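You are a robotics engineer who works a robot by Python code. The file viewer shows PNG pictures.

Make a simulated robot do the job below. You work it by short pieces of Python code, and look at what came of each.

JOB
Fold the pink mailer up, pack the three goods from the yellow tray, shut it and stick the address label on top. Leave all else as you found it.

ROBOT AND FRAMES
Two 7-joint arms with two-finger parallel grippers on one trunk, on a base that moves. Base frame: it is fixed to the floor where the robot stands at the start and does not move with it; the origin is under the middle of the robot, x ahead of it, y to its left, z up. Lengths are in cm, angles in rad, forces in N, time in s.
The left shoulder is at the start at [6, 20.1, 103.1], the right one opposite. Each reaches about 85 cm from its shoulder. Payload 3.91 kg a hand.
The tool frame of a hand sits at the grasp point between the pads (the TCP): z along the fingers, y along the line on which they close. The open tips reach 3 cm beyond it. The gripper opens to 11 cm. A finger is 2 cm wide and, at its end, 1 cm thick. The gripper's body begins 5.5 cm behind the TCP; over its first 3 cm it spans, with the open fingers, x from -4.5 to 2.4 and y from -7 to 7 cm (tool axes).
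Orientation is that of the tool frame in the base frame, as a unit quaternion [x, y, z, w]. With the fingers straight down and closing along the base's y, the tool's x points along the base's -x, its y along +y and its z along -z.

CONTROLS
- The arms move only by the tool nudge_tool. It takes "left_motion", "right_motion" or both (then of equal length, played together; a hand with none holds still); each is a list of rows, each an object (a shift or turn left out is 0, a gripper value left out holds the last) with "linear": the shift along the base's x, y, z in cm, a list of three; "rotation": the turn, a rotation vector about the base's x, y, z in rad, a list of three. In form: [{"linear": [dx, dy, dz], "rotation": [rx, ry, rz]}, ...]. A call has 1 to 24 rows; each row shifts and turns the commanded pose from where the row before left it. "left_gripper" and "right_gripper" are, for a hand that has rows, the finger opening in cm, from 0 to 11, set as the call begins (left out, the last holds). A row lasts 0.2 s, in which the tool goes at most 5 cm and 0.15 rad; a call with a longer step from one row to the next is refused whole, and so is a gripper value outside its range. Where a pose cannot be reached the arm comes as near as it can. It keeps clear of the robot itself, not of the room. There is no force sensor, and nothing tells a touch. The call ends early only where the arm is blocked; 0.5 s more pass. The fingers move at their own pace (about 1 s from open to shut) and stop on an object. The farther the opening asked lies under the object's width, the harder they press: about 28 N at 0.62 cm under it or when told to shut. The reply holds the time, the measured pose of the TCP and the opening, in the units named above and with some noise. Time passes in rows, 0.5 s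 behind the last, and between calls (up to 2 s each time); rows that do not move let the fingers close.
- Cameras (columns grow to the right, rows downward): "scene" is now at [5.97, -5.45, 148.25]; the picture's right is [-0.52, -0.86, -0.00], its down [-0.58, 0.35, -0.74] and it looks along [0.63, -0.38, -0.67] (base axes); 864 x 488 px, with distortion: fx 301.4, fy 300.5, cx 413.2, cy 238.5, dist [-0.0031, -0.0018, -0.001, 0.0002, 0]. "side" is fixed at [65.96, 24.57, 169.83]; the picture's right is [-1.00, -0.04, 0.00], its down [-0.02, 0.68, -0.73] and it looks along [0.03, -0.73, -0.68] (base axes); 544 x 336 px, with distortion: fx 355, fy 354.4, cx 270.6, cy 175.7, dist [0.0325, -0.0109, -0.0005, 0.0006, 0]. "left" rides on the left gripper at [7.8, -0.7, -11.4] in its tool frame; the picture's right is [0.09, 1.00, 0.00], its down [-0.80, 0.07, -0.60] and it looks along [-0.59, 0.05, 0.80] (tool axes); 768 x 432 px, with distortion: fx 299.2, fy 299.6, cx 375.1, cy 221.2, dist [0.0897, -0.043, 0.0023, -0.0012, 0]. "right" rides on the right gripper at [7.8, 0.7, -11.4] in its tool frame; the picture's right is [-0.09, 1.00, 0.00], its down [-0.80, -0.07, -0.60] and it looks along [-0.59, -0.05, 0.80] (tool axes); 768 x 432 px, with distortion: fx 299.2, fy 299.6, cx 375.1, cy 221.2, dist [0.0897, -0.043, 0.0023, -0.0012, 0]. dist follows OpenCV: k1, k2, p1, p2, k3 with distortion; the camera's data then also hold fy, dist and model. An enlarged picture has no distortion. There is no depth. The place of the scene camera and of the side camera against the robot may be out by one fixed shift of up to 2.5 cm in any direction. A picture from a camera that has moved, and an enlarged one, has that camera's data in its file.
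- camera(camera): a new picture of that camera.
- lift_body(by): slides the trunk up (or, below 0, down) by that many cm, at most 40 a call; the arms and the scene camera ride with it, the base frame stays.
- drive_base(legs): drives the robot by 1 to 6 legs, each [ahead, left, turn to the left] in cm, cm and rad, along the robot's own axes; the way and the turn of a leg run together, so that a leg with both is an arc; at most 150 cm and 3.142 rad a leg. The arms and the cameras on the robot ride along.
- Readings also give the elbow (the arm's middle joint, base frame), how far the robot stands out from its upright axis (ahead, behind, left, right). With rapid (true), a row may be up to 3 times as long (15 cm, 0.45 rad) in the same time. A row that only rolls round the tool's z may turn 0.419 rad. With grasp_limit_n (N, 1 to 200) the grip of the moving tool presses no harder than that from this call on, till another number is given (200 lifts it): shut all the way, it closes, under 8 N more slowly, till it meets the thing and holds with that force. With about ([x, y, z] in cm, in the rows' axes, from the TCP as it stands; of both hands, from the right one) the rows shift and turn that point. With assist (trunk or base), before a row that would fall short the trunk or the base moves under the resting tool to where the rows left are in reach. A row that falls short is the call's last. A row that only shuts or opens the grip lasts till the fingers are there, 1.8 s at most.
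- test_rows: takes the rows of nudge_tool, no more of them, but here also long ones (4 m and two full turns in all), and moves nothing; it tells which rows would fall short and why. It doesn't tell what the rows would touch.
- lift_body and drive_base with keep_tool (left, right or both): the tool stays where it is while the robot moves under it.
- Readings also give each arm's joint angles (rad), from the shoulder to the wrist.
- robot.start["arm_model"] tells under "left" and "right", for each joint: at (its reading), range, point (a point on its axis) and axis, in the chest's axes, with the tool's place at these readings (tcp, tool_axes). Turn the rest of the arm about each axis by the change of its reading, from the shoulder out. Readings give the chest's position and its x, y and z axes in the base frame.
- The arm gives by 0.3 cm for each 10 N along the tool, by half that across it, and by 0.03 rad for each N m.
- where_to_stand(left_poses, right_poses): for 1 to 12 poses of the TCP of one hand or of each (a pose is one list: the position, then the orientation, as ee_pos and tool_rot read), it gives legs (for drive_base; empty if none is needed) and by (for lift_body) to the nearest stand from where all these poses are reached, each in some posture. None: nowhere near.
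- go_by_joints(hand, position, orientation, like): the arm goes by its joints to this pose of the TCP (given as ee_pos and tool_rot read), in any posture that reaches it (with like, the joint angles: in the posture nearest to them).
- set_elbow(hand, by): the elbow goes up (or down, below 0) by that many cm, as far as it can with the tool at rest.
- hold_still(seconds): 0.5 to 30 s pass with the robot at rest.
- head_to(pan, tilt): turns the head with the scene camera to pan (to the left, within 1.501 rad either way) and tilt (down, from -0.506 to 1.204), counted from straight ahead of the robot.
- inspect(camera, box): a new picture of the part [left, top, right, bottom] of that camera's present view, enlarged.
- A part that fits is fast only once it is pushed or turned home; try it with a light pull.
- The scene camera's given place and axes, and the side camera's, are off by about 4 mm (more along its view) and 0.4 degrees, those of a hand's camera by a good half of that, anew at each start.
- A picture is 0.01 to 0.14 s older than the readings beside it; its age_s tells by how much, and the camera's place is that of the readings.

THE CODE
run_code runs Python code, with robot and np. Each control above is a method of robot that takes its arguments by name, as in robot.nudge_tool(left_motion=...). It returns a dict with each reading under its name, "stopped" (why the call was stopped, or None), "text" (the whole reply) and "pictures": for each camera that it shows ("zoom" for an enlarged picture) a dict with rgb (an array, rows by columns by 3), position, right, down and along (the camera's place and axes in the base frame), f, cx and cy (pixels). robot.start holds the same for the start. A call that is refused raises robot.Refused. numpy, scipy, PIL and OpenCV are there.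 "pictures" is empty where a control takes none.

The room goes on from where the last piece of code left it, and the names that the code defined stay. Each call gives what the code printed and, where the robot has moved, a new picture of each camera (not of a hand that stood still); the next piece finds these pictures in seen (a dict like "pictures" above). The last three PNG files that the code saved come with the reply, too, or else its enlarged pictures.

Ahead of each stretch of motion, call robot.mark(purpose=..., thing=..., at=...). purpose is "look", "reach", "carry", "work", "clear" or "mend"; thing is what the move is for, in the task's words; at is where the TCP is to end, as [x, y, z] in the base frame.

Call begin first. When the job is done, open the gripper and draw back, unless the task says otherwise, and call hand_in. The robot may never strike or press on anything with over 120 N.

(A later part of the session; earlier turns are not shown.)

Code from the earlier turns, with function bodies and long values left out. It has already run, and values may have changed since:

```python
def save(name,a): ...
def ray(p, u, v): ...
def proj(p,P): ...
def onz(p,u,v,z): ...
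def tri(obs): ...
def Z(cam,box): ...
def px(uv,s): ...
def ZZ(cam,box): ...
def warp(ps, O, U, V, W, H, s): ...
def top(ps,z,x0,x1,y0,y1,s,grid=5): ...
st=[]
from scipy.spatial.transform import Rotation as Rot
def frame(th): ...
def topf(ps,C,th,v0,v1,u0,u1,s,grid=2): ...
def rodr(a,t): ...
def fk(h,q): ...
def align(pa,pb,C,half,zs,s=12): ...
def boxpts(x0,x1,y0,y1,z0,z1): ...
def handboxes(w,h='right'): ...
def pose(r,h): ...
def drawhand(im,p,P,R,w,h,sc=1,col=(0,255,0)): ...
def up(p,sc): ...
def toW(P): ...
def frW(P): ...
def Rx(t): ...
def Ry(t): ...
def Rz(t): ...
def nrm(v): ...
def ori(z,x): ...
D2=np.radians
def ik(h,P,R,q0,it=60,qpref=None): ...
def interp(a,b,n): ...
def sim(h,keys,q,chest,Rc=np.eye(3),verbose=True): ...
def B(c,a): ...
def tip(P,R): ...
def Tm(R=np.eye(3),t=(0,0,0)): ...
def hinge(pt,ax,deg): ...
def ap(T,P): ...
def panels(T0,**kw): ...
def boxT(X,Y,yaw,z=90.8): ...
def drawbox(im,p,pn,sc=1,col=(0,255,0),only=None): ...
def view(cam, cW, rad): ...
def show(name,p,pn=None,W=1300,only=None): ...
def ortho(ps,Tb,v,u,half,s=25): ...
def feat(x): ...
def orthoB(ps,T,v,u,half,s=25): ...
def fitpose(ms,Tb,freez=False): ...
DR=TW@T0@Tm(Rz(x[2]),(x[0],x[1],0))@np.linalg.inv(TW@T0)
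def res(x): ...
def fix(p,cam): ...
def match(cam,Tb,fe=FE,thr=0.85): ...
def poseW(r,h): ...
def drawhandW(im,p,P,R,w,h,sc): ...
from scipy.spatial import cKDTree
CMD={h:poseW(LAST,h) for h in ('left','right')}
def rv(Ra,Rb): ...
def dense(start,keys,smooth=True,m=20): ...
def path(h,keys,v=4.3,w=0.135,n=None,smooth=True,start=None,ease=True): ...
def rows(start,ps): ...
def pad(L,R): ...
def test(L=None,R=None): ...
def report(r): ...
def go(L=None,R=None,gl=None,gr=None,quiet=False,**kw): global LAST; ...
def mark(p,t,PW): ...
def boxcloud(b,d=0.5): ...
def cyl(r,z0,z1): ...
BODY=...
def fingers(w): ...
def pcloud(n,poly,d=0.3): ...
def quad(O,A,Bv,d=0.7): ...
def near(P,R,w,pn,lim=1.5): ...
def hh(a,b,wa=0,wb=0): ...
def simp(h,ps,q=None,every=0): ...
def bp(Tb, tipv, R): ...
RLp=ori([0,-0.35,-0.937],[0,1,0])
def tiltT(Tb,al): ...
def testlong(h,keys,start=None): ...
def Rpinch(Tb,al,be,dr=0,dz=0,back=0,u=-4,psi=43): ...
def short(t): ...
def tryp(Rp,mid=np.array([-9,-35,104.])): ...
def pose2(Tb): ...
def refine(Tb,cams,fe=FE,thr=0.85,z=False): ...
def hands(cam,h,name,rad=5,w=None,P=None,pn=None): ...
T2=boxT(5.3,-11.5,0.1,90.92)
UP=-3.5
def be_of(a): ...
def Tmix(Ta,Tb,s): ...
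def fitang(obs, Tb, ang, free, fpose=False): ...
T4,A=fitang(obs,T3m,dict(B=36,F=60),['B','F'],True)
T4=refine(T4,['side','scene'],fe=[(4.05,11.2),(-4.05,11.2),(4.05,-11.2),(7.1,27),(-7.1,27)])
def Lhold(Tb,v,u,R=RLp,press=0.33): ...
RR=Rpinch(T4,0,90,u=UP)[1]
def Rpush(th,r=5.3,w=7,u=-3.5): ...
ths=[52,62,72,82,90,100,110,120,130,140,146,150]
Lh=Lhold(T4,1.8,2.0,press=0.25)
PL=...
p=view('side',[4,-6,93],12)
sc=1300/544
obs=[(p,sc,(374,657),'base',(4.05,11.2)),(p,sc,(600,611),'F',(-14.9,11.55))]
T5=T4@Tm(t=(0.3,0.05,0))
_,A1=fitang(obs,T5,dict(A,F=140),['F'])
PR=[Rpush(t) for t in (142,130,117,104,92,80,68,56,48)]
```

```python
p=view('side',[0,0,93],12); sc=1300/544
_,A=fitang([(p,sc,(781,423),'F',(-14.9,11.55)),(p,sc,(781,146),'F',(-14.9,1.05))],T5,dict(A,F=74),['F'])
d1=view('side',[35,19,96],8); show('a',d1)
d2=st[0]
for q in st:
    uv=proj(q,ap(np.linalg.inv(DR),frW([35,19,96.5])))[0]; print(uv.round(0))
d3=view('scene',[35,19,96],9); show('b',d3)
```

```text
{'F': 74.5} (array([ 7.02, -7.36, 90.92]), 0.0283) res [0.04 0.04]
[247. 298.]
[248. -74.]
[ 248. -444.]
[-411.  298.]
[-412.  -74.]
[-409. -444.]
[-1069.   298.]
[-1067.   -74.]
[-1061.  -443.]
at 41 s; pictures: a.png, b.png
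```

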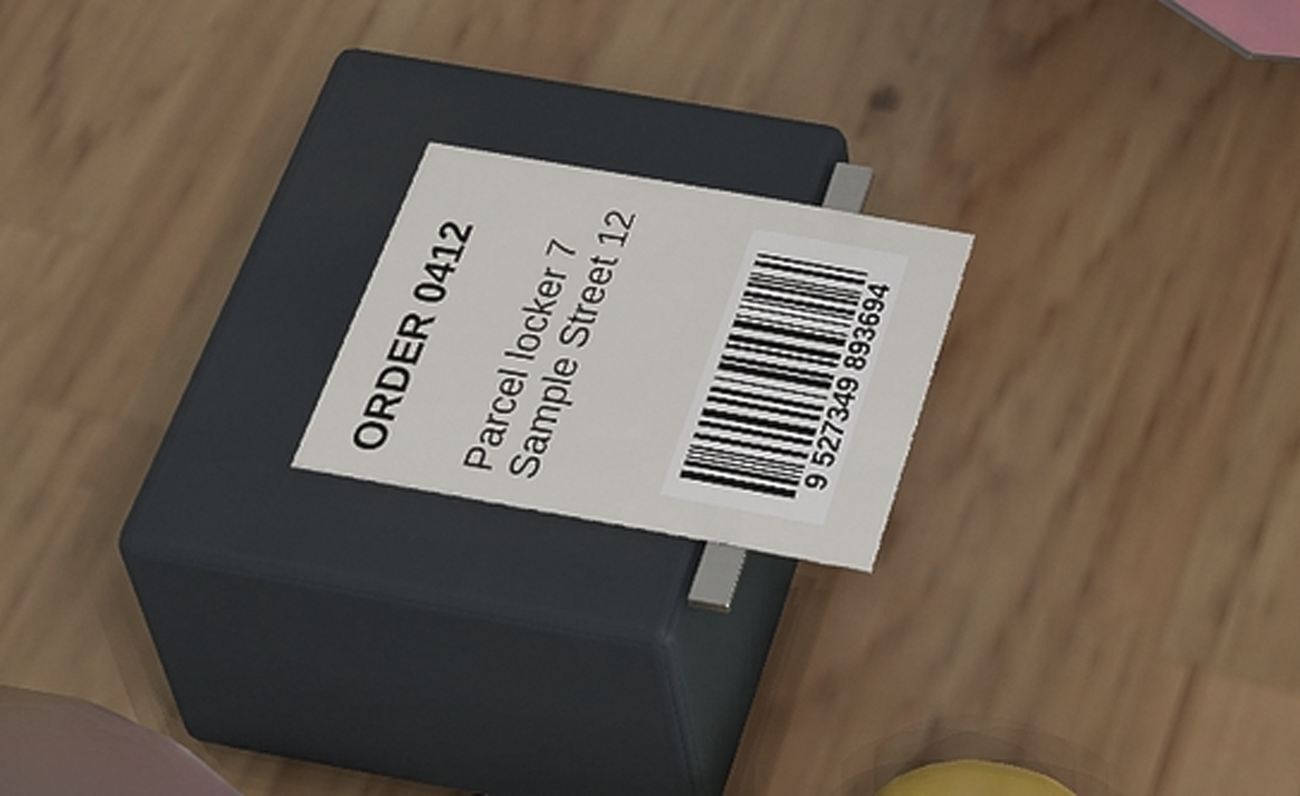

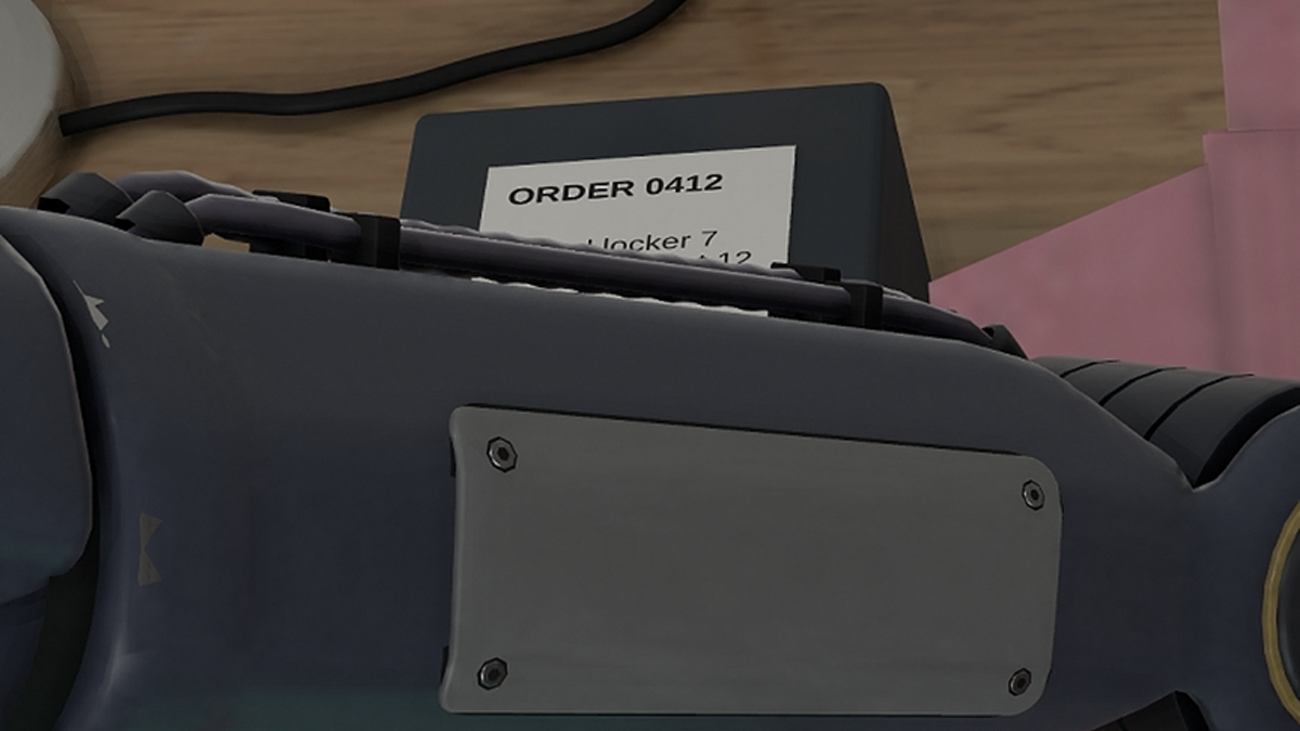

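```python
s1_,s3_=1300/544,1300/864
for a,b in (((291,466),(489,167)),((430,143),(796,146))):
    X,res=tri([(d1,*px(a,s1_)),(d3,*px(b,s3_))]); print(toW(X).round(2),res)
zl=toW(X)[2]
LAB=np.array([toW(onz(d1,*px(uv,s1_),zl)) for uv in ((291,466),(430,143),(975,235),(872,572))]); print(LAB.round(2))
DSP=np.array([toW(onz(d1,*px(uv,s1_),zl-0.1)) for uv in ((118,545),(345,46),(846,130),(672,645))]); print(DSP.round(2))
OB=[quad(LAB[0],LAB[1]-LAB[0],LAB[3]-LAB[0])]
for z in np.arange(90.8,zl,1.0): OB.append(quad(np.r_[DSP[0,:2],z],DSP[1]-DSP[0],DSP[3]-DSP[0]))
OB.append(boxcloud((23.2,30,21.5,32,90.7,94),0.8)); OB.append(boxcloud((32.8,39.5,-40.8,-30,90.7,94),0.8))
OBS=cKDTree(np.vstack(OB))
_near=near
def near(P,R,w,pn,lim=1.5):
    out=_near(P,R,w,pn,lim); d=OBS.query(np.vstack([BODY,fingers(w)])@R.T+P,distance_upper_bound=3)[0].min()
    return out+(['OBST %.1f'%d] if d<3 else [])
def sheet(thB,lid,r,u,off):
    # point behind the back wall / lid, r along the sheet from the back crease (box frame)
    t=D2(thB); p=np.array([7.65,u,-0.14])+min(r,7.4)*np.array([np.cos(t),0,np.sin(t)])
    if r>7.4: t+=D2(lid); p=p+(r-7.4)*np.array([np.cos(t),0,np.sin(t)])
    return p,np.array([np.sin(t),0,-np.cos(t)])
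def touch(Tb,pt,n,R,off=0.14,w=0):
    # TCP so that the fingertips' nearest corner lies on the plane through pt with outward normal n
    tipc=boxpts(-1,1,-w/2-0.85,w/2+0.85,2.9,2.9)@R.T
    d=-(tipc@n).min()
    cen=R[:,2]*2.9
    P=pt-cen+n*((cen@n)+d+off)
    return (ap(Tb,P),Tb[:3,:3]@R)
KB=[(30,0,10.5,8,(0.1,-0.95,-0.28)),(40,0,10.5,8,(0.08,-0.95,-0.28)),(52,2,10.5,8,(0.03,-0.94,-0.32)),(65,6,10.5,8,(-0.03,-0.93,-0.35)),(78,10,10.3,8,(-0.08,-0.92,-0.38)),(90,12,10,8,(-0.1,-0.9,-0.42)),
    (102,12,9.5,8,(-0.1,-0.87,-0.48)),(113,8,8.5,8,(-0.1,-0.83,-0.55)),(123,0,7.0,8,(-0.1,-0.78,-0.62)),(132,0,6.2,8,(-0.08,-0.74,-0.67)),(138,0,6,8,(-0.06,-0.72,-0.69)),(141,0,6,8,(-0.05,-0.71,-0.7))]
def Lback(k):
    thB,lid,r,u,z=k; pt,n=sheet(thB,lid,r,u,0); return touch(T5,pt,n,ori(z,[-1,0,0]))
RRh=ori([0,0.74,-0.67],[0,1,1])
def Rhold(Tb,v,u,R,w=0,press=0.3):
    P,Rw=bp(Tb,[v,u,0],R); low=(fingers(w)@Rw.T)[:,2].min(); P[2]=90.97-low-press; return P,Rw
Rh=Rhold(T5,-2.6,-15.3,RRh,w=4.5)
for k in KB:
    p=Lback(k); pn=panels(T5,**dict(A,B=max(k[0],38.5),lid=k[1]))
    print(k[0],p[0].round(1),near(*p,0,pn,2),'| R',[x for x in near(*Rh,4.5,pn,2) if 'oR' not in x and 'TABLE' not in x])
```

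```text
[40.29 23.26 98.11] [0.01 0.01]
[40.75 15.65 98.09] [0. 0.]
[[40.3  23.25 98.09]
 [40.75 15.65 98.09]
 [29.33 15.   98.09]
 [28.84 22.61 98.09]]
[[42.77 25.57 97.99]
 [43.49 13.75 97.99]
 [32.71 13.16 97.99]
 [31.94 24.91 97.99]]
30 [23.8  3.9 95.7] ['body-beL 1.2', 'body-wL 0.1', 'body-TABLE 1.0', 'fing-lid 0.2', 'fing-wL 0.0', 'OBST 1.9'] | R ['body-CARD 3.9', 'fing-feR 1.6', 'fing-sR 1.9']
40 [23.1  3.9 97.3] ['body-beL 0.8', 'body-wL 0.1', 'fing-B 1.9', 'fing-lid 0.1', 'fing-wL 0.1', 'OBST 2.9'] | R ['body-CARD 3.9', 'fing-feR 1.6', 'fing-sR 1.9']
52 [21.8  3.8 99.2] ['body-beL 1.0', 'body-wL 0.0', 'fing-lid 0.0', 'fing-wL 0.0'] | R ['body-CARD 3.9', 'fing-feR 1.6', 'fing-sR 1.9']
65 [ 19.9   3.7 101. ] ['body-beL 1.2', 'body-wL 0.1', 'fing-B 1.9', 'fing-lid 0.1', 'fing-wL 0.0'] | R ['body-CARD 3.9', 'fing-feR 1.6', 'fing-sR 1.9']
78 [ 17.4   3.6 102. ] ['body-beL 1.9', 'body-wL 0.1', 'fing-B 1.8', 'fing-lid 0.2', 'fing-wL 0.3'] | R ['body-CARD 3.9', 'fing-feR 1.6', 'fing-sR 1.9']
90 [ 15.4   3.5 102.2] ['body-wL 0.3', 'fing-B 1.7', 'fing-lid 0.1', 'fing-wL 0.4'] | R ['body-CARD 3.9', 'fing-feR 1.6', 'fing-sR 1.9']
102 [ 13.5   3.3 101.9] ['body-wL 0.9', 'fing-B 1.4', 'fing-lid 0.1', 'fing-wL 0.6'] | R ['body-CARD 3.9', 'fing-feR 1.6', 'fing-sR 1.9']
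113 [ 12.3   3.2 100.8] ['body-wL 1.5', 'fing-B 0.6', 'fing-lid 0.1', 'fing-wL 0.7'] | R ['body-wR 1.4', 'body-CARD 3.9', 'fing-feR 1.6', 'fing-sR 1.9']
123 [11.9  3.  99.2] ['body-wL 0.8', 'fing-B 0.1', 'fing-lid 0.3', 'fing-beL 1.1', 'fing-wL 0.9'] | R ['body-wR 1.4', 'body-CARD 3.9', 'fing-feR 1.6', 'fing-sR 1.9']
132 [11.4  2.9 98.2] ['body-wL 1.4', 'fing-B 0.1', 'fing-lid 0.7', 'fing-beL 1.1', 'fing-wL 1.2'] | R ['body-CARD 3.9', 'fing-feR 1.6', 'fing-sR 1.9']
138 [10.9  2.8 97.7] ['fing-B 0.1', 'fing-lid 0.9', 'fing-beL 1.2', 'fing-wL 1.3'] | R ['body-CARD 3.9', 'fing-feR 1.6', 'fing-beR 1.7', 'fing-sR 1.9']
141 [10.6  2.8 97.5] ['fing-B 0.0', 'fing-lid 0.8', 'fing-beL 1.3', 'fing-wL 1.4'] | R ['body-CARD 3.9', 'fing-feR 1.6', 'fing-beR 1.4', 'fing-sR 1.9']
at 41 s; pictures: none, as the robot has not moved
```

```python
T6=boxT(4.3,-7.3,0.03,90.92)
KB=[(31,0,11.2,11.0,(0.12,-0.90,-0.42),92),(40,0,11,10.8,(0.1,-0.91,-0.40),94),(52,2,10.7,10.6,(0.05,-0.92,-0.38),95),(65,6,10.5,10.4,(-0.03,-0.92,-0.38),95),(78,10,10.3,10,(-0.1,-0.91,-0.4),92),(90,12,10,9.6,(-0.14,-0.89,-0.43),85),
    (102,12,9.4,9.2,(-0.14,-0.86,-0.49),75),(113,8,8.4,9,(-0.12,-0.82,-0.56),64),(123,0,7.0,9,(-0.1,-0.77,-0.63),54),(132,0,6.2,9,(-0.08,-0.73,-0.68),46),(138,0,6,9,(-0.06,-0.7,-0.71),41),(141,0,6,9,(-0.05,-0.69,-0.72),39)]
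def Lback(k):
    thB,lid,r,u,z=k[:5]; pt,n=sheet(thB,lid,r,u,0); return touch(T6,pt,n,ori(z,[-1,0,0]))
PLb=[Lback(k) for k in KB]; PRb=[Rpinch(T6,0,k[5],u=UP,dz=-0.03) for k in KB]
for k,p,q in zip(KB,PLb,PRb):
    pn=panels(T6,**dict(A,B=max(k[0],38.5),lid=k[1],F=k[5]))
    print(k[0],p[0].round(1),near(*p,0,pn,1.5),'| R',[x for x in near(*q,0.3,pn,5) if '-F' not in x and 'feR' not in x and 'fing' not in x],hh(p,q))
c=CMD['left']; p0=PLb[0]; z0=p0[1][:,2]
Rmid=Rot.from_rotvec(rv(c[1],p0[1])*0.45).as_matrix()@c[1]
Rst=T6[:3,:3]@ori((0.12,-0.8,-0.6),[-1,0,0])
t0=p0[0]+3*z0
keys=[(c[0]+[0,1.5,5],c[1]),(np.array([13,9,103.5]),Rmid),(t0+[-0.5,7.5,5]-3*Rst[:,2],Rst),(t0+[0,5,1.2]-3*Rst[:,2],Rst),p0]
PLa=path('left',keys)
for p in PLa: print(p[0].round(1),near(*p,0,panels(T6,**A),1.5))
qa=simp('left',PLa); simp('left',PLb,qa,every=3)
print(testlong('left',PLa[::2]+PLb)); print(testlong('right',[Rpinch(T5,0,74.5,u=UP),Rpinch(T6,0,80,u=UP)]+PRb))
```

```text
31 [21.4  6.8 96.7] ['body-wL 1.1', 'fing-lid 1.3', 'fing-wL 0.1'] | R [] 26.5
40 [20.5  6.6 98. ] ['body-wL 1.3', 'fing-lid 0.1', 'fing-wL 0.1'] | R [] 25.1
52 [19.   6.4 99.6] ['body-wL 0.5', 'fing-lid 0.1', 'fing-wL 0.0'] | R [] 23.4
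65 [ 17.    6.2 101.1] ['body-wL 0.2', 'fing-lid 0.1', 'fing-wL 0.0'] | R [] 21.8
78 [ 14.7   5.7 102. ] ['body-wL 0.1', 'fing-lid 0.2', 'fing-wL 0.2'] | R [] 20.3
90 [ 12.7   5.1 102.2] ['body-wL 0.9', 'fing-lid 0.1', 'fing-wL 0.2'] | R [] 19.6
102 [ 10.9   4.6 101.8] ['fing-B 1.3', 'fing-lid 0.1', 'fing-wL 0.3'] | R [] 18.5
113 [  9.7   4.2 100.8] ['fing-B 0.5', 'fing-lid 0.1', 'fing-wL 0.4'] | R [] 17.9
123 [ 9.2  4.1 99.2] ['fing-B 0.1', 'fing-lid 0.3', 'fing-beL 1.0', 'fing-wL 0.6'] | R [] 17.9
132 [ 8.6  4.  98.2] ['fing-B 0.1', 'fing-lid 0.7', 'fing-beL 1.0', 'fing-wL 1.1'] | R [] 17.9
138 [ 8.1  3.9 97.8] ['fing-B 0.1', 'fing-lid 0.9', 'fing-beL 1.1', 'fing-wL 1.2'] | R ['body-lid 4.7', 'body-tuck 4.7', 'body-wR 4.7'] 17.8
141 [ 7.9  3.8 97.6] ['fing-B 0.1', 'fing-lid 0.8', 'fing-beL 1.1', 'fing-wL 1.1'] | R ['body-lid 3.9', 'body-tuck 3.9', 'body-wR 3.9'] 17.7
[ 8.4 -3.7 96.7] []
[ 8.5 -2.2 99.7] []
[  8.8  -0.4 100.9] []
[  9.5   1.8 101.9] []
[ 10.3   4.1 102.6] []
[ 11.3   6.2 103.1] []
[ 12.3   8.  103.4] []
[ 13.2   9.3 103.5] []
[ 14.3  10.3 103.5] []
[ 15.6  11.3 103.4] []
[ 16.9  12.2 103.3] []
[ 18.2  13.  103.1] []
[ 19.4  13.6 102.8] []
[ 20.4  13.9 102.5] []
[ 21.2  13.5 101.2] ['fing-wL 0.5']
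[21.5 11.1 98.2] ['fing-wL 0.1']
[21.4  8.3 96.9] ['fing-wL 0.1']
[21.4  6.8 96.7] ['body-wL 1.1', 'fing-lid 1.3', 'fing-wL 0.1']
left n 18 err 0.00 marg 0.80 q [ 0.4   1.07  0.37  1.18  0.56  1.01 -0.47] elb [ -7.  32. 122.] wr [ 18.  25. 105.]
    0 [ 0.4   1.07  0.37  1.18  0.56  1.01 -0.47] elb [ -7.  32. 122.] wr [ 18.  25. 105.]
    3 [ 0.4   0.97  0.39  1.26  0.55  1.16 -0.42] elb [ -9.  32. 125.] wr [ 17.  25. 109.]
    6 [ 0.35  0.82  0.35  1.47  0.48  1.13 -0.37] elb [-11.  31. 129.] wr [ 13.  22. 112.]
    9 [ 0.24  0.75  0.26  1.64  0.38  0.89 -0.29] elb [-12.  29. 132.] wr [ 10.  19. 112.]
left n 12 err 0.00 marg 0.81 q [ 0.21  0.72  0.24  1.7   0.35  0.82 -0.27] elb [-13.  29. 133.] wr [  8.  18. 112.]
every row is in reach
every row is in reach
at 41 s; pictures: scene, side
```

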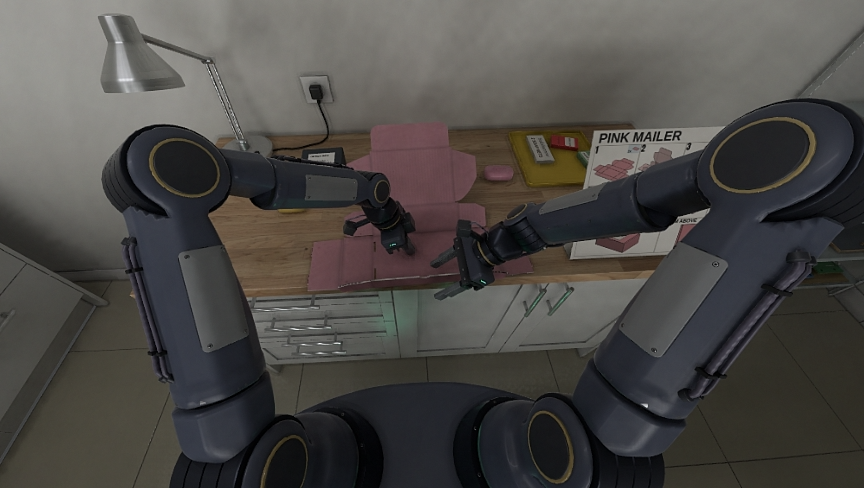

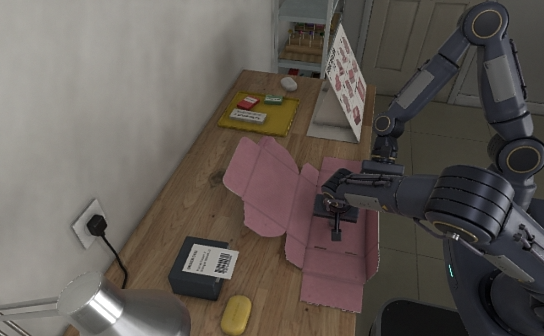

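```python
KB=[(31,0,11.2,11.2,(0.12,-0.90,-0.42),88),(40,0,11,11.1,(0.08,-0.91,-0.40),92),(52,2,10.7,11.1,(0.0,-0.92,-0.37),94),(65,6,10.5,11,(-0.1,-0.92,-0.36),95),(78,10,10.3,10.5,(-0.16,-0.91,-0.38),92),(90,12,10,9.8,(-0.17,-0.89,-0.42),85),
    (102,12,9.4,9.2,(-0.15,-0.86,-0.49),75),(113,8,8.4,9,(-0.12,-0.82,-0.56),64),(123,0,7.0,9,(-0.1,-0.77,-0.63),54),(132,0,6.2,9,(-0.08,-0.73,-0.68),46),(138,0,6,9,(-0.06,-0.7,-0.71),41),(141,0,6,9,(-0.05,-0.69,-0.72),39)]
PLb=[Lback(k) for k in KB]; PRb=[Rpinch(T6,0,k[5],u=UP,dz=-0.03) for k in KB]
for k,p in list(zip(KB,PLb))[:6]: print(k[0],near(*p,0,panels(T6,**dict(A,B=max(k[0],38.5),lid=k[1],F=k[5])),1.5))
p0=PLb[0]; t0=p0[0]+3*p0[1][:,2]
Rst=T6[:3,:3]@ori((0.2,-0.8,-0.56),[-1,0,0])
keys=[(c[0]+[0,1.5,5],c[1]),(np.array([12,10,103.]),Rmid),(t0+[-2,7.3,3.5]-3*Rst[:,2],Rst),(t0+[-1,6,0.1]-3*Rst[:,2],Rst),p0]
PLa=path('left',keys)
for p in dense(c,keys,m=5)[8:]: print(p[0].round(1),near(*p,0,panels(T6,**A),1.5))
Rg=Rpinch(T5,0,74.5,u=UP,dz=-0.03)
mark('reach','pink mailer',Rg[0])
go(None,path('right',[Rg],w=0.1),gr=3.5,quiet=True)
go(None,[Rg],gr=0,grasp_limit_n=50)
```

```text
31 ['body-wL 1.2', 'fing-lid 1.3', 'fing-wL 0.0']
40 ['body-wL 1.4', 'fing-lid 0.1', 'fing-wL 0.0']
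52 ['body-wL 0.6', 'fing-lid 0.2', 'fing-wL 0.0']
65 ['body-wL 0.2', 'fing-lid 0.1', 'fing-wL 0.0']
78 ['body-wL 0.1', 'fing-lid 0.2', 'fing-wL 0.2']
90 ['body-wL 1.2', 'fing-lid 0.1', 'fing-wL 0.2']
[ 10.1   5.5 102.4] []
[ 11.1   8.3 102.9] []
[ 12.  10. 103.] []
[ 13.2  11.2 102.9] []
[ 14.6  12.4 102.7] []
[ 16.1  13.2 102.3] []
[ 17.6  13.8 101.6] []
[ 19.2  14.  100.6] []
[ 19.4  14.  100.2] ['fing-wL 1.5']
[19.6 13.7 99.4] ['fing-wL 1.3']
[19.8 13.5 98.4] []
[20.  13.1 97.6] []
[20.2 12.7 97.2] ['OBST 2.8']
[20.5 12.  97. ] ['fing-wL 1.5', 'OBST 2.5']
[20.7 11.1 96.9] ['fing-wL 0.9', 'OBST 2.5']
[21.   9.9 96.8] ['fing-wL 0.2', 'OBST 2.7']
[21.2  8.5 96.7] ['fing-wL 0.1', 'OBST 2.8']
[21.4  7.  96.7] ['body-wL 1.2', 'fing-lid 1.3', 'fing-wL 0.0']
left W [ 8.26 -4.45 94.45] meas-cmd [-0.17 -0.12  0.32] [-0.002 -0.     0.002] grip 0.01 q [-0.099, 0.848, 0.286, 1.637, -0.328, 0.689, -1.002]
right W [ -2.22 -13.08  97.68] meas-cmd [0.06 0.09 0.38] [-0.004 -0.002  0.005] grip 0.28 q [0.264, 0.468, 0.239, 2.238, 0.866, 0.422, 0.545]
['time_s: 43.4', "right joints allow a turn about the tool's z of: [2.793, -5.411]"] stopped: None
at 43 s; pictures: scene, right, side
```

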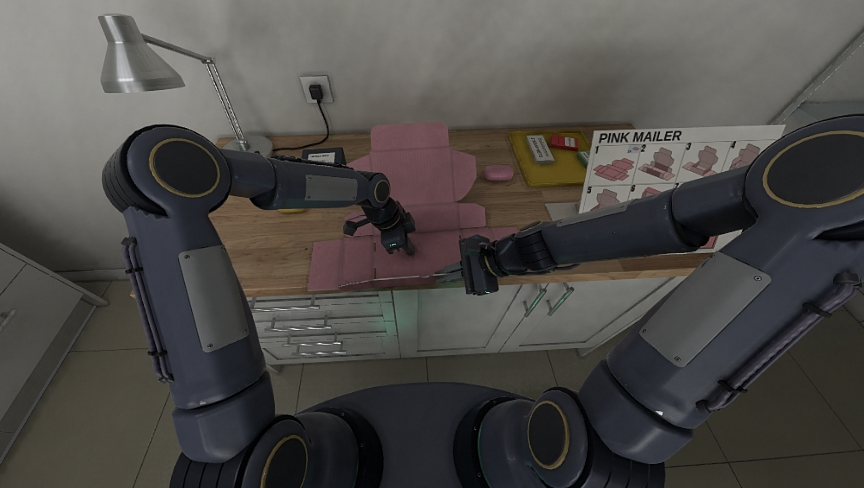

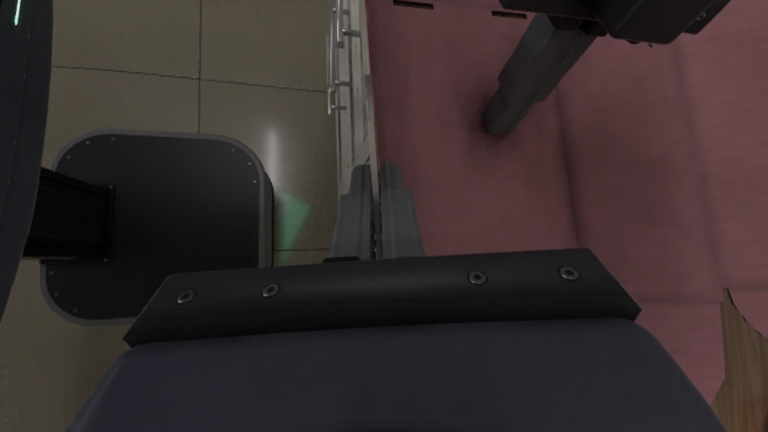

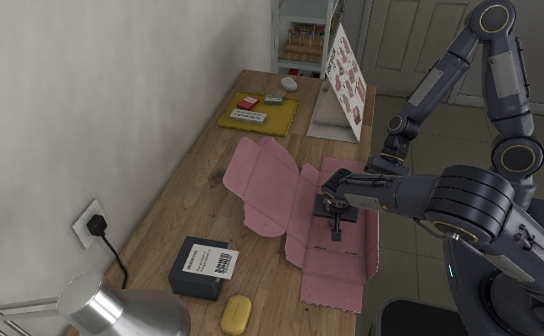

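```python
PR=[CMD['right']]*2+path('right',[Rpinch(T6,0,88,u=UP,dz=-0.03)],n=6)
mark('reach','pink mailer',PLa[-1][0])
go(PLa,PR)
A.update(F=88)
T6m=refine(T6,['side','scene'],fe=[(4.05,11.2),(-4.05,11.2),(4.05,-11.2),(7.1,27),(-7.1,27),(7.1,-27),(7.8,19)])
show('a',view('side',[16,0,96],14),panels(T6m,**A)); show('b',view('left',CMD['left'][0],6),panels(T6m,**A),only=['B','lid','wL','beL'])
```

```text
left W [21.37  7.11 96.73] meas-cmd [-0.06  0.08  0.05] [-0.001  0.     0.008] grip 0.01 q [0.401, 1.059, 0.368, 1.194, 0.574, 1.004, -0.475]
right W [ -3.33 -13.03  97.73] meas-cmd [0.09 0.05 0.19] [-0.    -0.003 -0.003] grip 0.27 q [0.096, 0.471, 0.065, 2.161, 0.672, 0.621, 0.916]
['time_s: 47.5', "left joints allow a turn about the tool's z of: [3.316, -3.665]", "right joints allow a turn about the tool's z of: [2.443, -5.585]"] stopped: None
side 4 (array([ 4.45, -7.54, 90.92]), 0.0306) 0.008
scene 3 (array([ 4.41, -7.55, 90.92]), 0.0311) 0.049
all (array([ 4.44, -7.55, 90.92]), 0.0315) 0.034
at 47 s; pictures: scene, right, left, side, a.png, b.png
```

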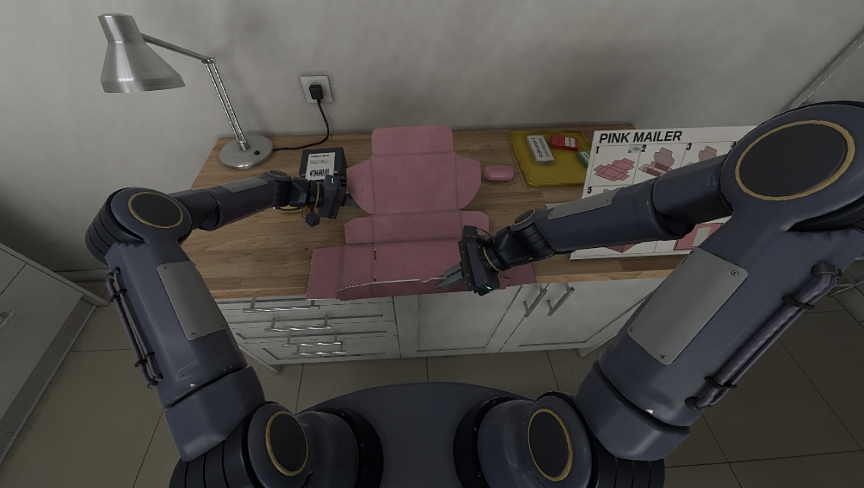

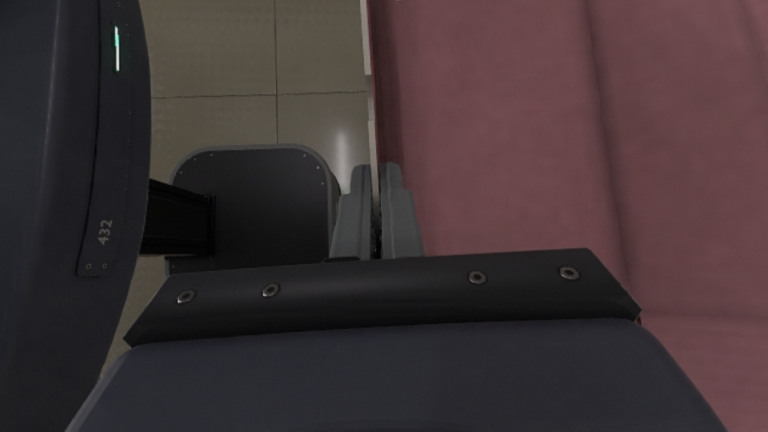

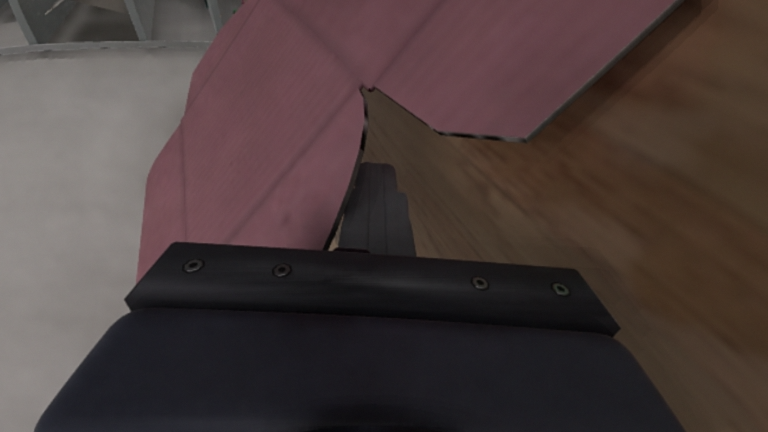

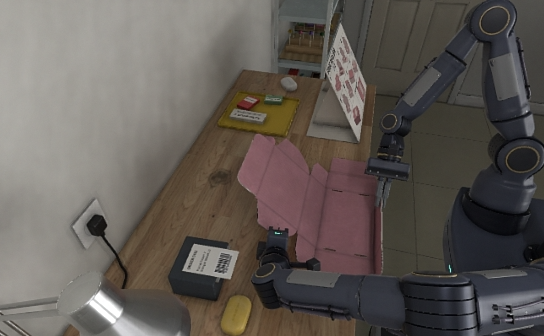

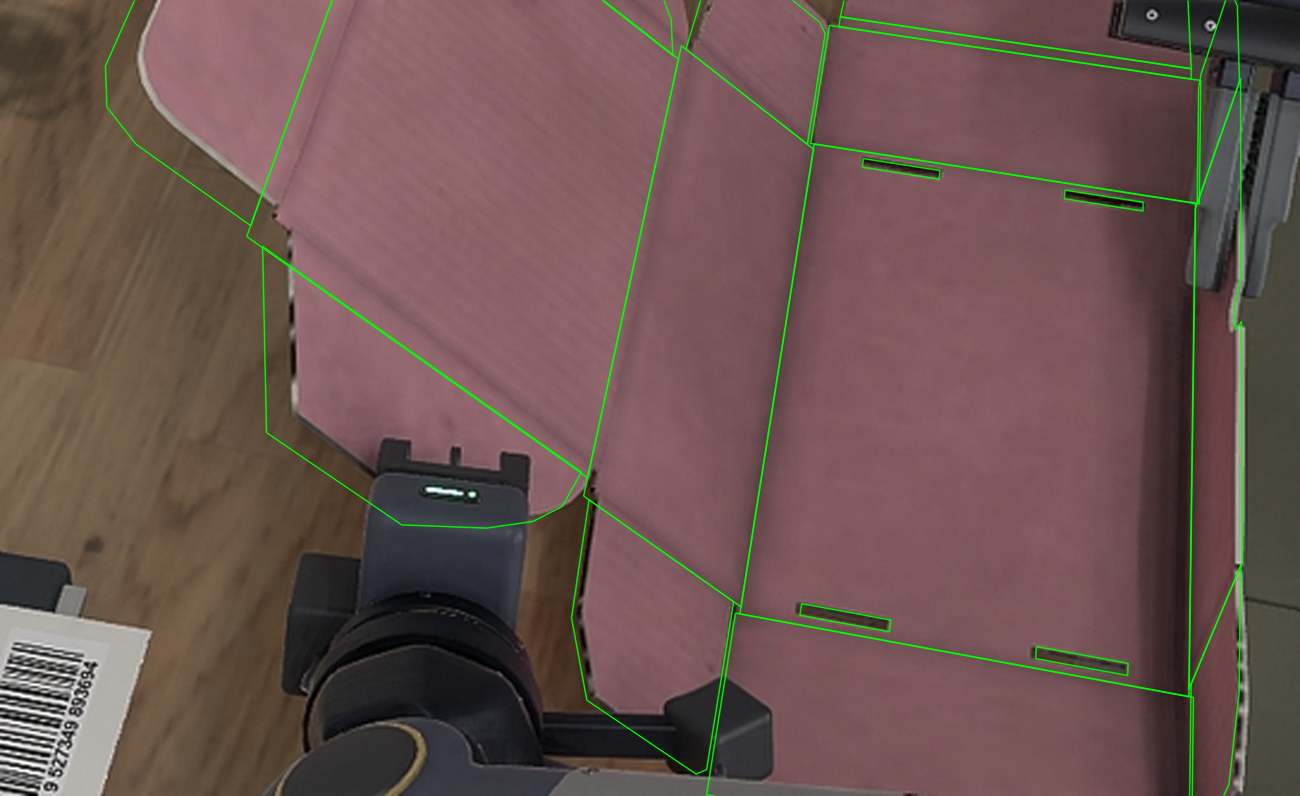

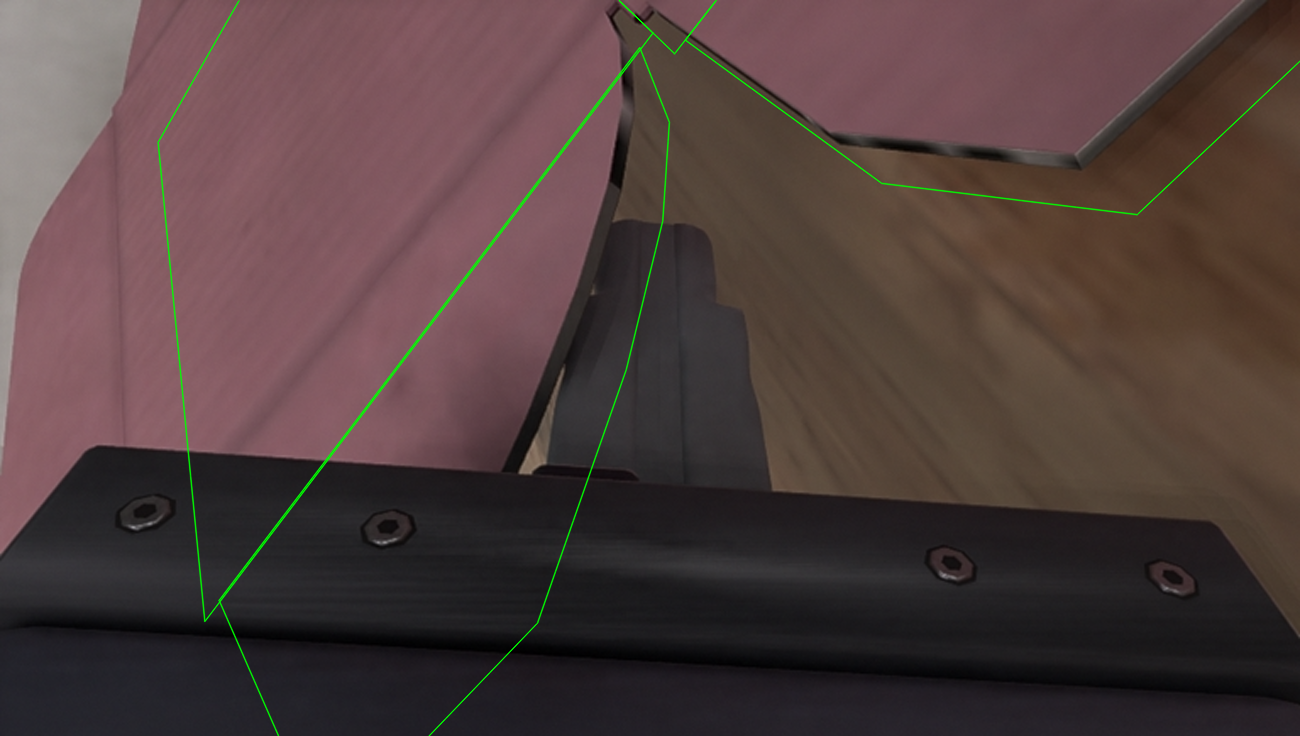

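```python
KA=np.array([[*k[:4],*k[4],k[5]] for k in KB],float)
def kat(t):
    x=[np.interp(t,KA[:,0],KA[:,i]) for i in range(8)]; return (x[0],x[1],x[2],x[3],tuple(x[4:7]),x[7])
def backrows(ths):
    ks=[kat(t) for t in ths]; return [Lback(k) for k in ks],[Rpinch(T6,0,k[5],u=UP,dz=-0.03) for k in ks]
PL,PR=backrows([37,46,56,66,76,86,95,102,107])
test(PL,PR)
mark('work','pink mailer',PL[-1][0])
go(PL,PR)
k=kat(107); pn=panels(T6m,**dict(A,B=107,lid=k[1],F=k[5]))
show('a',view('side',[8,-4,101],17),pn)
```

```text
9 rows: every row is in reach
left W [ 10.55   5.09 101.87] meas-cmd [0.25 0.65 0.52] [-0.039 -0.015  0.016] grip 0.01 q [0.365, 0.806, 0.356, 1.506, 0.494, 1.1, -0.398]
right W [ -5.51 -13.44  97.46] meas-cmd [-0.03 -0.29  0.32] [-0.001  0.014 -0.031] grip 0.44 q [0.443, 0.422, 0.407, 2.391, 1.133, 0.302, 0.222]
['time_s: 49.8', "left joints allow a turn about the tool's z of: [3.665, -3.665]", "right joints allow a turn about the tool's z of: [2.967, -5.585]"] stopped: None
at 50 s; pictures: scene, right, left, side, a.png
```

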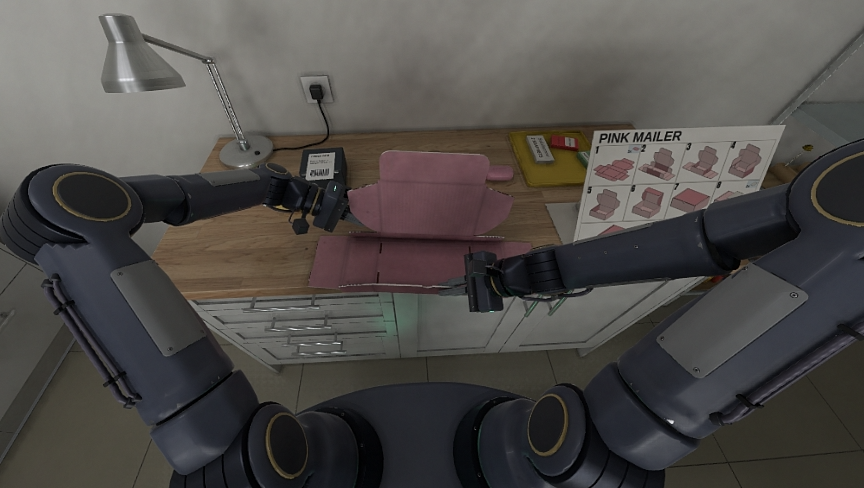

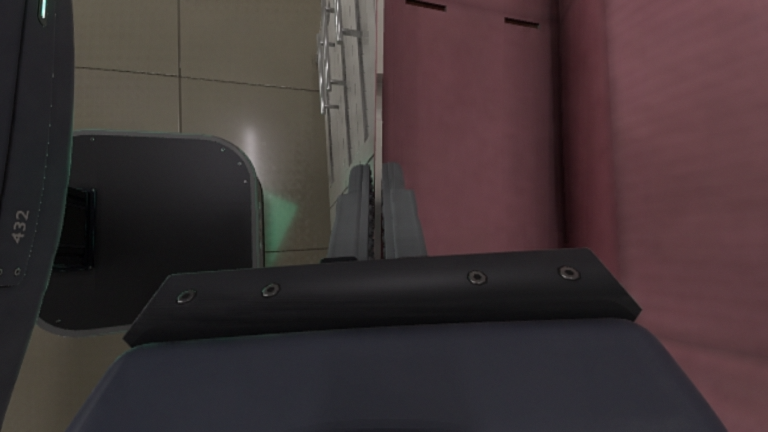

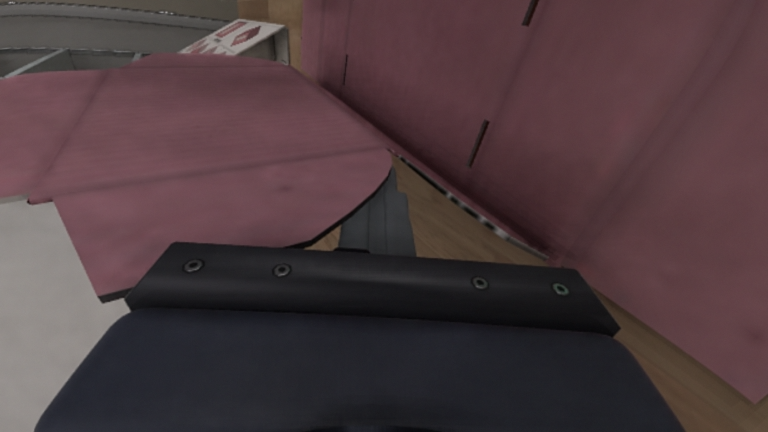

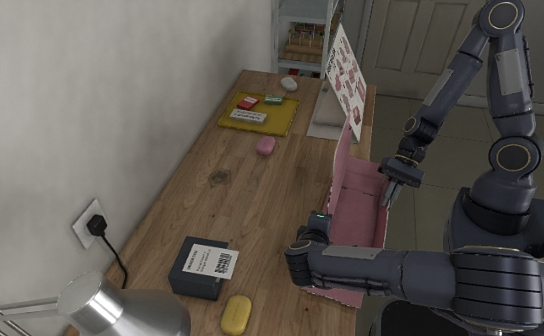

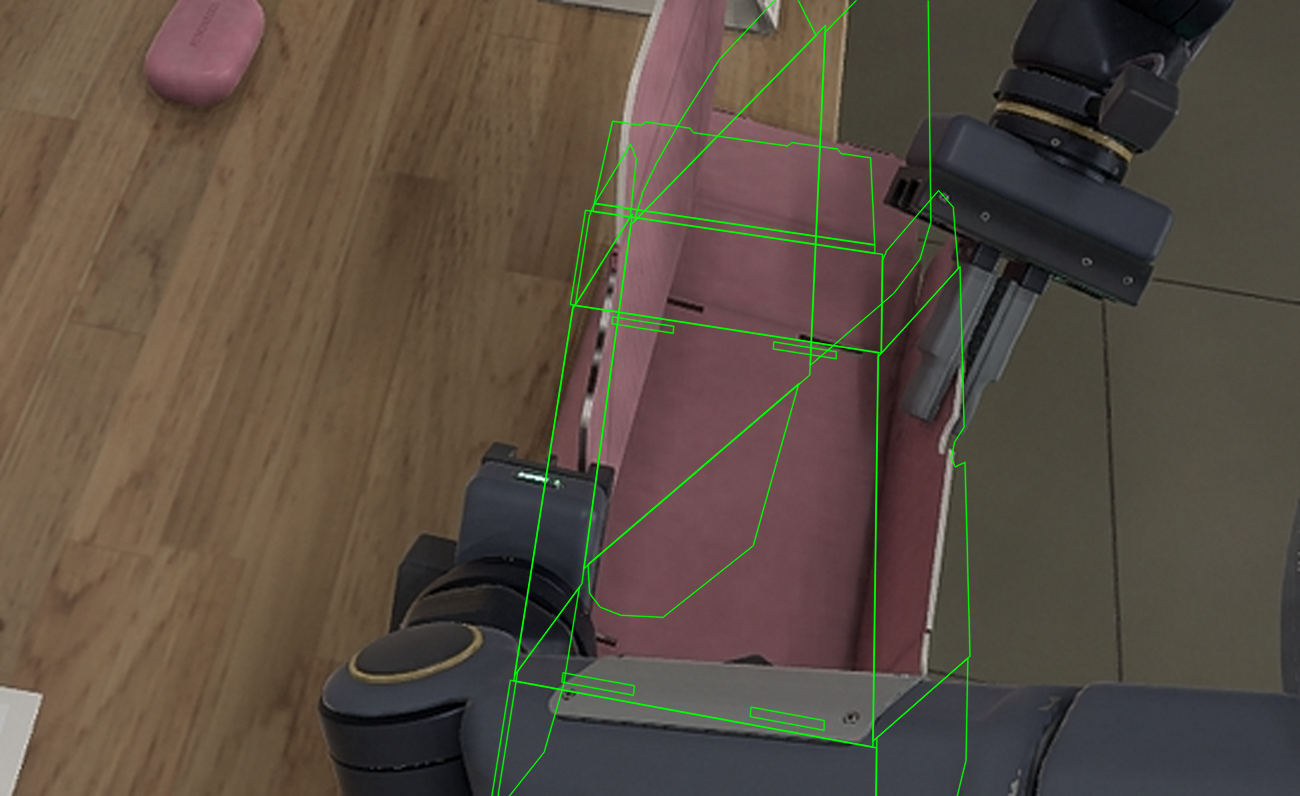

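```python
show('a',view('scene',[9,6,103],10)); show('b',view('side',[11,7,106],7)); 
p=fix(robot.camera(camera='left')['pictures']['left'],'left'); show('c',p)
```

```text
at 50 s; pictures: a.png, b.png, c.png
```

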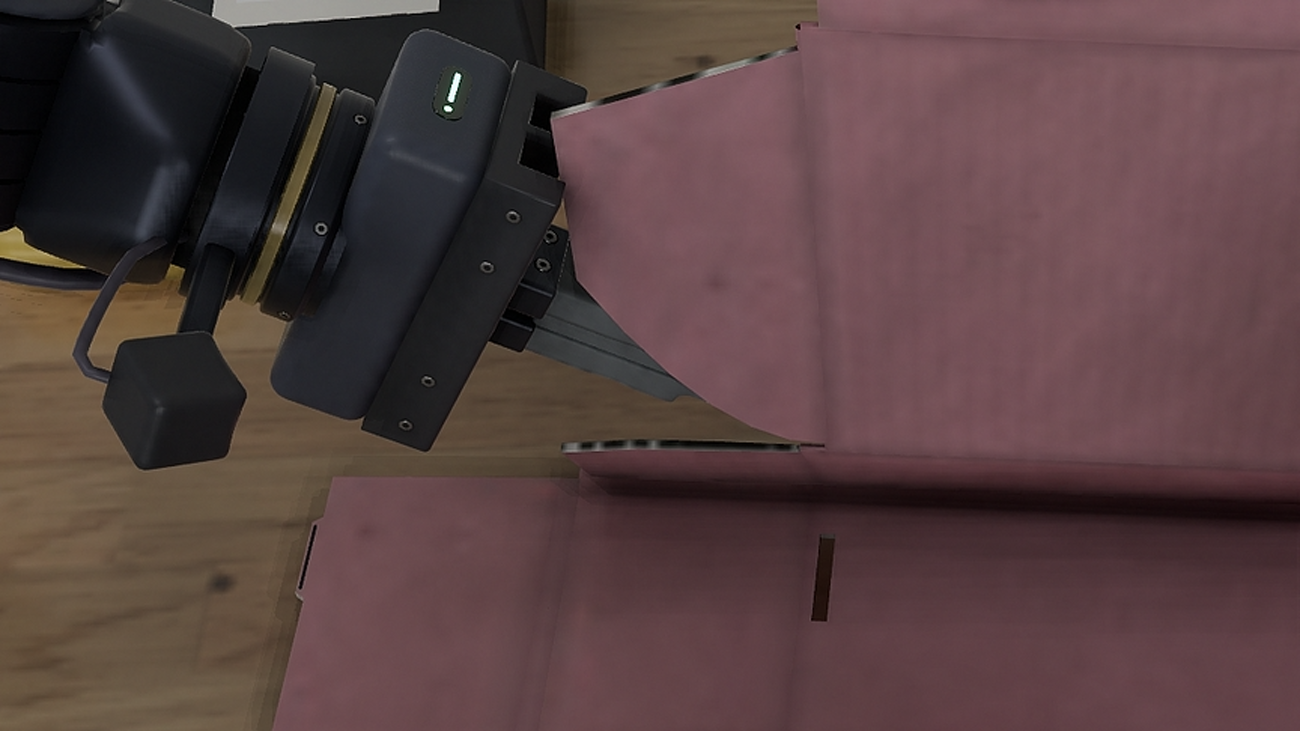

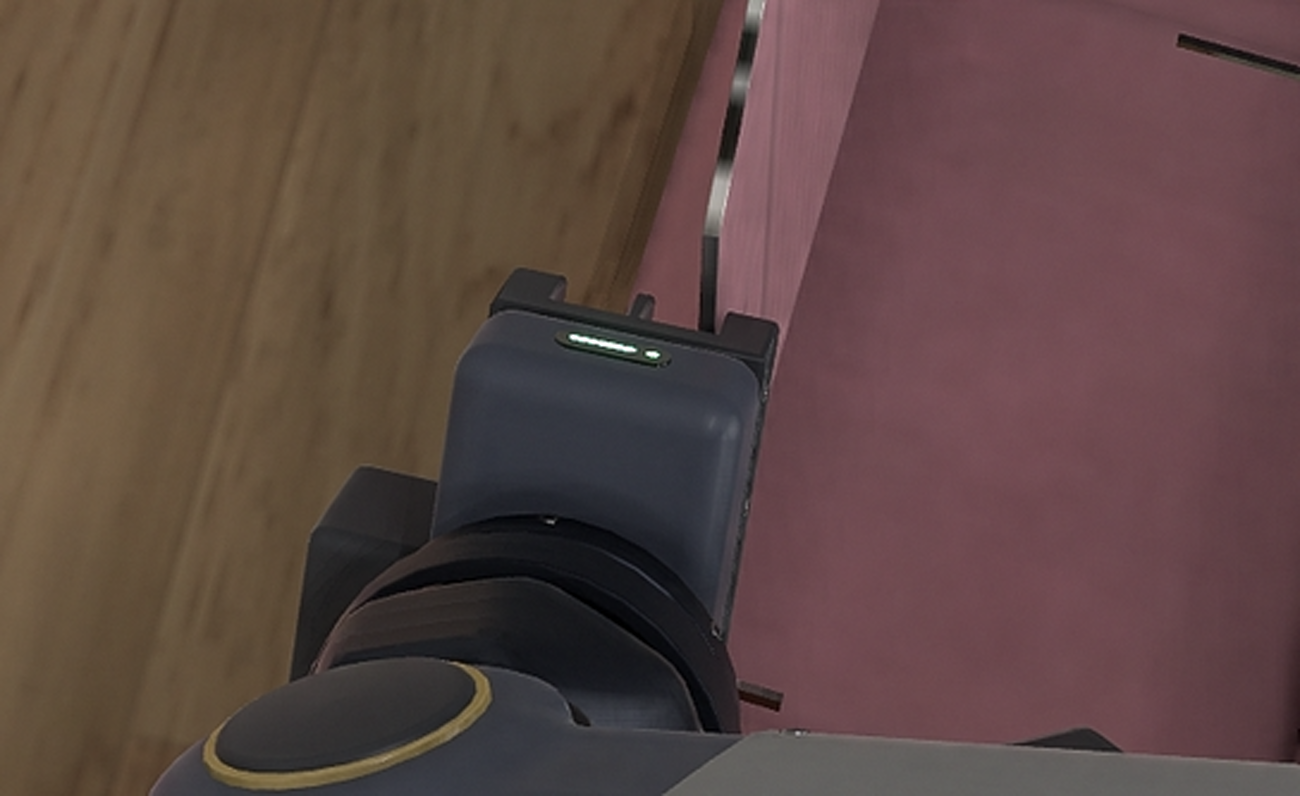

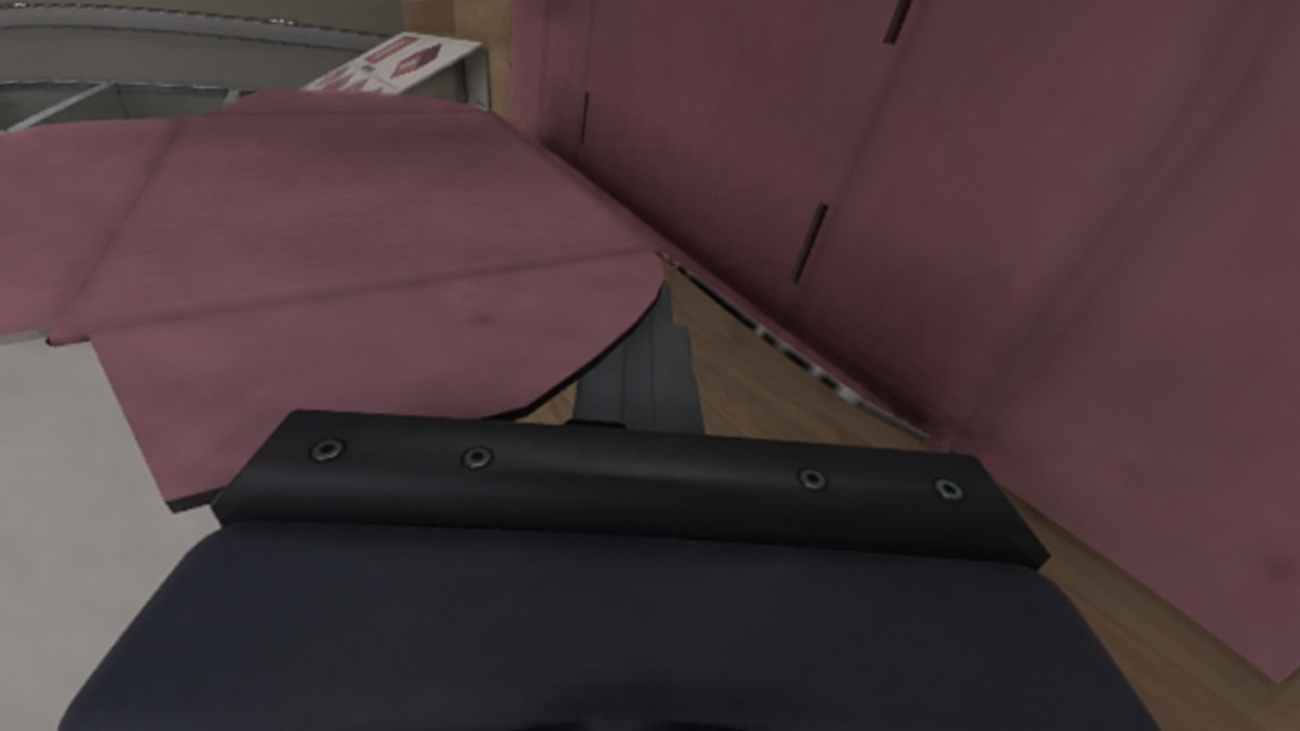

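```python
c=CMD['left']; t=c[0]+3*c[1][:,2]; print(ap(np.linalg.inv(T6),t),T6[:3,:3].T@c[1][:,2])
R1=T6[:3,:3]@ori((-0.15,-0.96,-0.22),[-1,0,0]); R2=T6[:3,:3]@ori((-0.3,-0.92,-0.25),[-1,0,0])
k1=(t+[0,1.2,0.2]-3*R1[:,2],R1); k2=(t+[0,1.0,0.2]-3*R2[:,2],R2)
PL=path('left',[k1,k2],w=0.1)
for p in PL: print(near(*p,0,panels(T6m,**dict(A,B=110,lid=0,F=70)),2))
mark('mend','pink mailer',k2[0])
go(PL,None)
T6m=refine(T6m,['side','scene'],fe=[(4.05,11.2),(-4.05,11.2),(4.05,-11.2),(-4.05,-11.2),(7.1,27),(-7.1,27),(7.1,-27),(7.8,19)],thr=0.8)
show('a',view('side',[8,-4,101],17),panels(T6m,**dict(A,B=110,lid=0,F=70)))
```

```text
[5.93966572 9.02489002 8.86152758] [-0.13639453 -0.84200887 -0.52193639]
['body-wL 1.8', 'fing-B 1.0', 'fing-lid 0.2', 'fing-beL 1.7', 'fing-wL 0.2']
['body-wL 2.0', 'fing-B 0.9', 'fing-lid 0.1', 'fing-beL 1.4', 'fing-wL 0.1']
['body-beL 1.7', 'fing-B 1.0', 'fing-lid 0.2', 'fing-beL 1.3', 'fing-wL 0.2']
['body-beL 1.4', 'fing-B 1.1', 'fing-lid 0.2', 'fing-beL 1.5', 'fing-wL 0.2']
['body-beL 1.6', 'fing-B 1.1', 'fing-lid 0.2', 'fing-beL 1.5', 'fing-wL 0.2']
['body-beL 1.6', 'fing-B 1.2', 'fing-lid 0.2', 'fing-beL 1.6', 'fing-wL 0.2']
left W [ 10.68   5.52 100.93] meas-cmd [-0.1  -0.17  0.2 ] [ 0.003  0.002 -0.002] grip 0.01 q [0.433, 1.012, 0.417, 1.302, 0.508, 1.403, -0.478]
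right W [ -5.59 -12.97  97.36] meas-cmd [-0.11  0.17  0.22] [0.    0.008 0.005] grip 0.28 q [0.426, 0.438, 0.398, 2.382, 1.108, 0.309, 0.223]
['time_s: 51.4', "left joints allow a turn about the tool's z of: [3.491, -3.84]"] stopped: None
side 3 (array([ 4.21, -7.7 , 90.92]), 0.0363) 0.227
scene 6 (array([ 4.62, -7.38, 90.92]), 0.042) 0.244
all (array([ 4.34, -7.43, 90.92]), 0.0364) 0.284
at 51 s; pictures: scene, right, left, side, a.png
```

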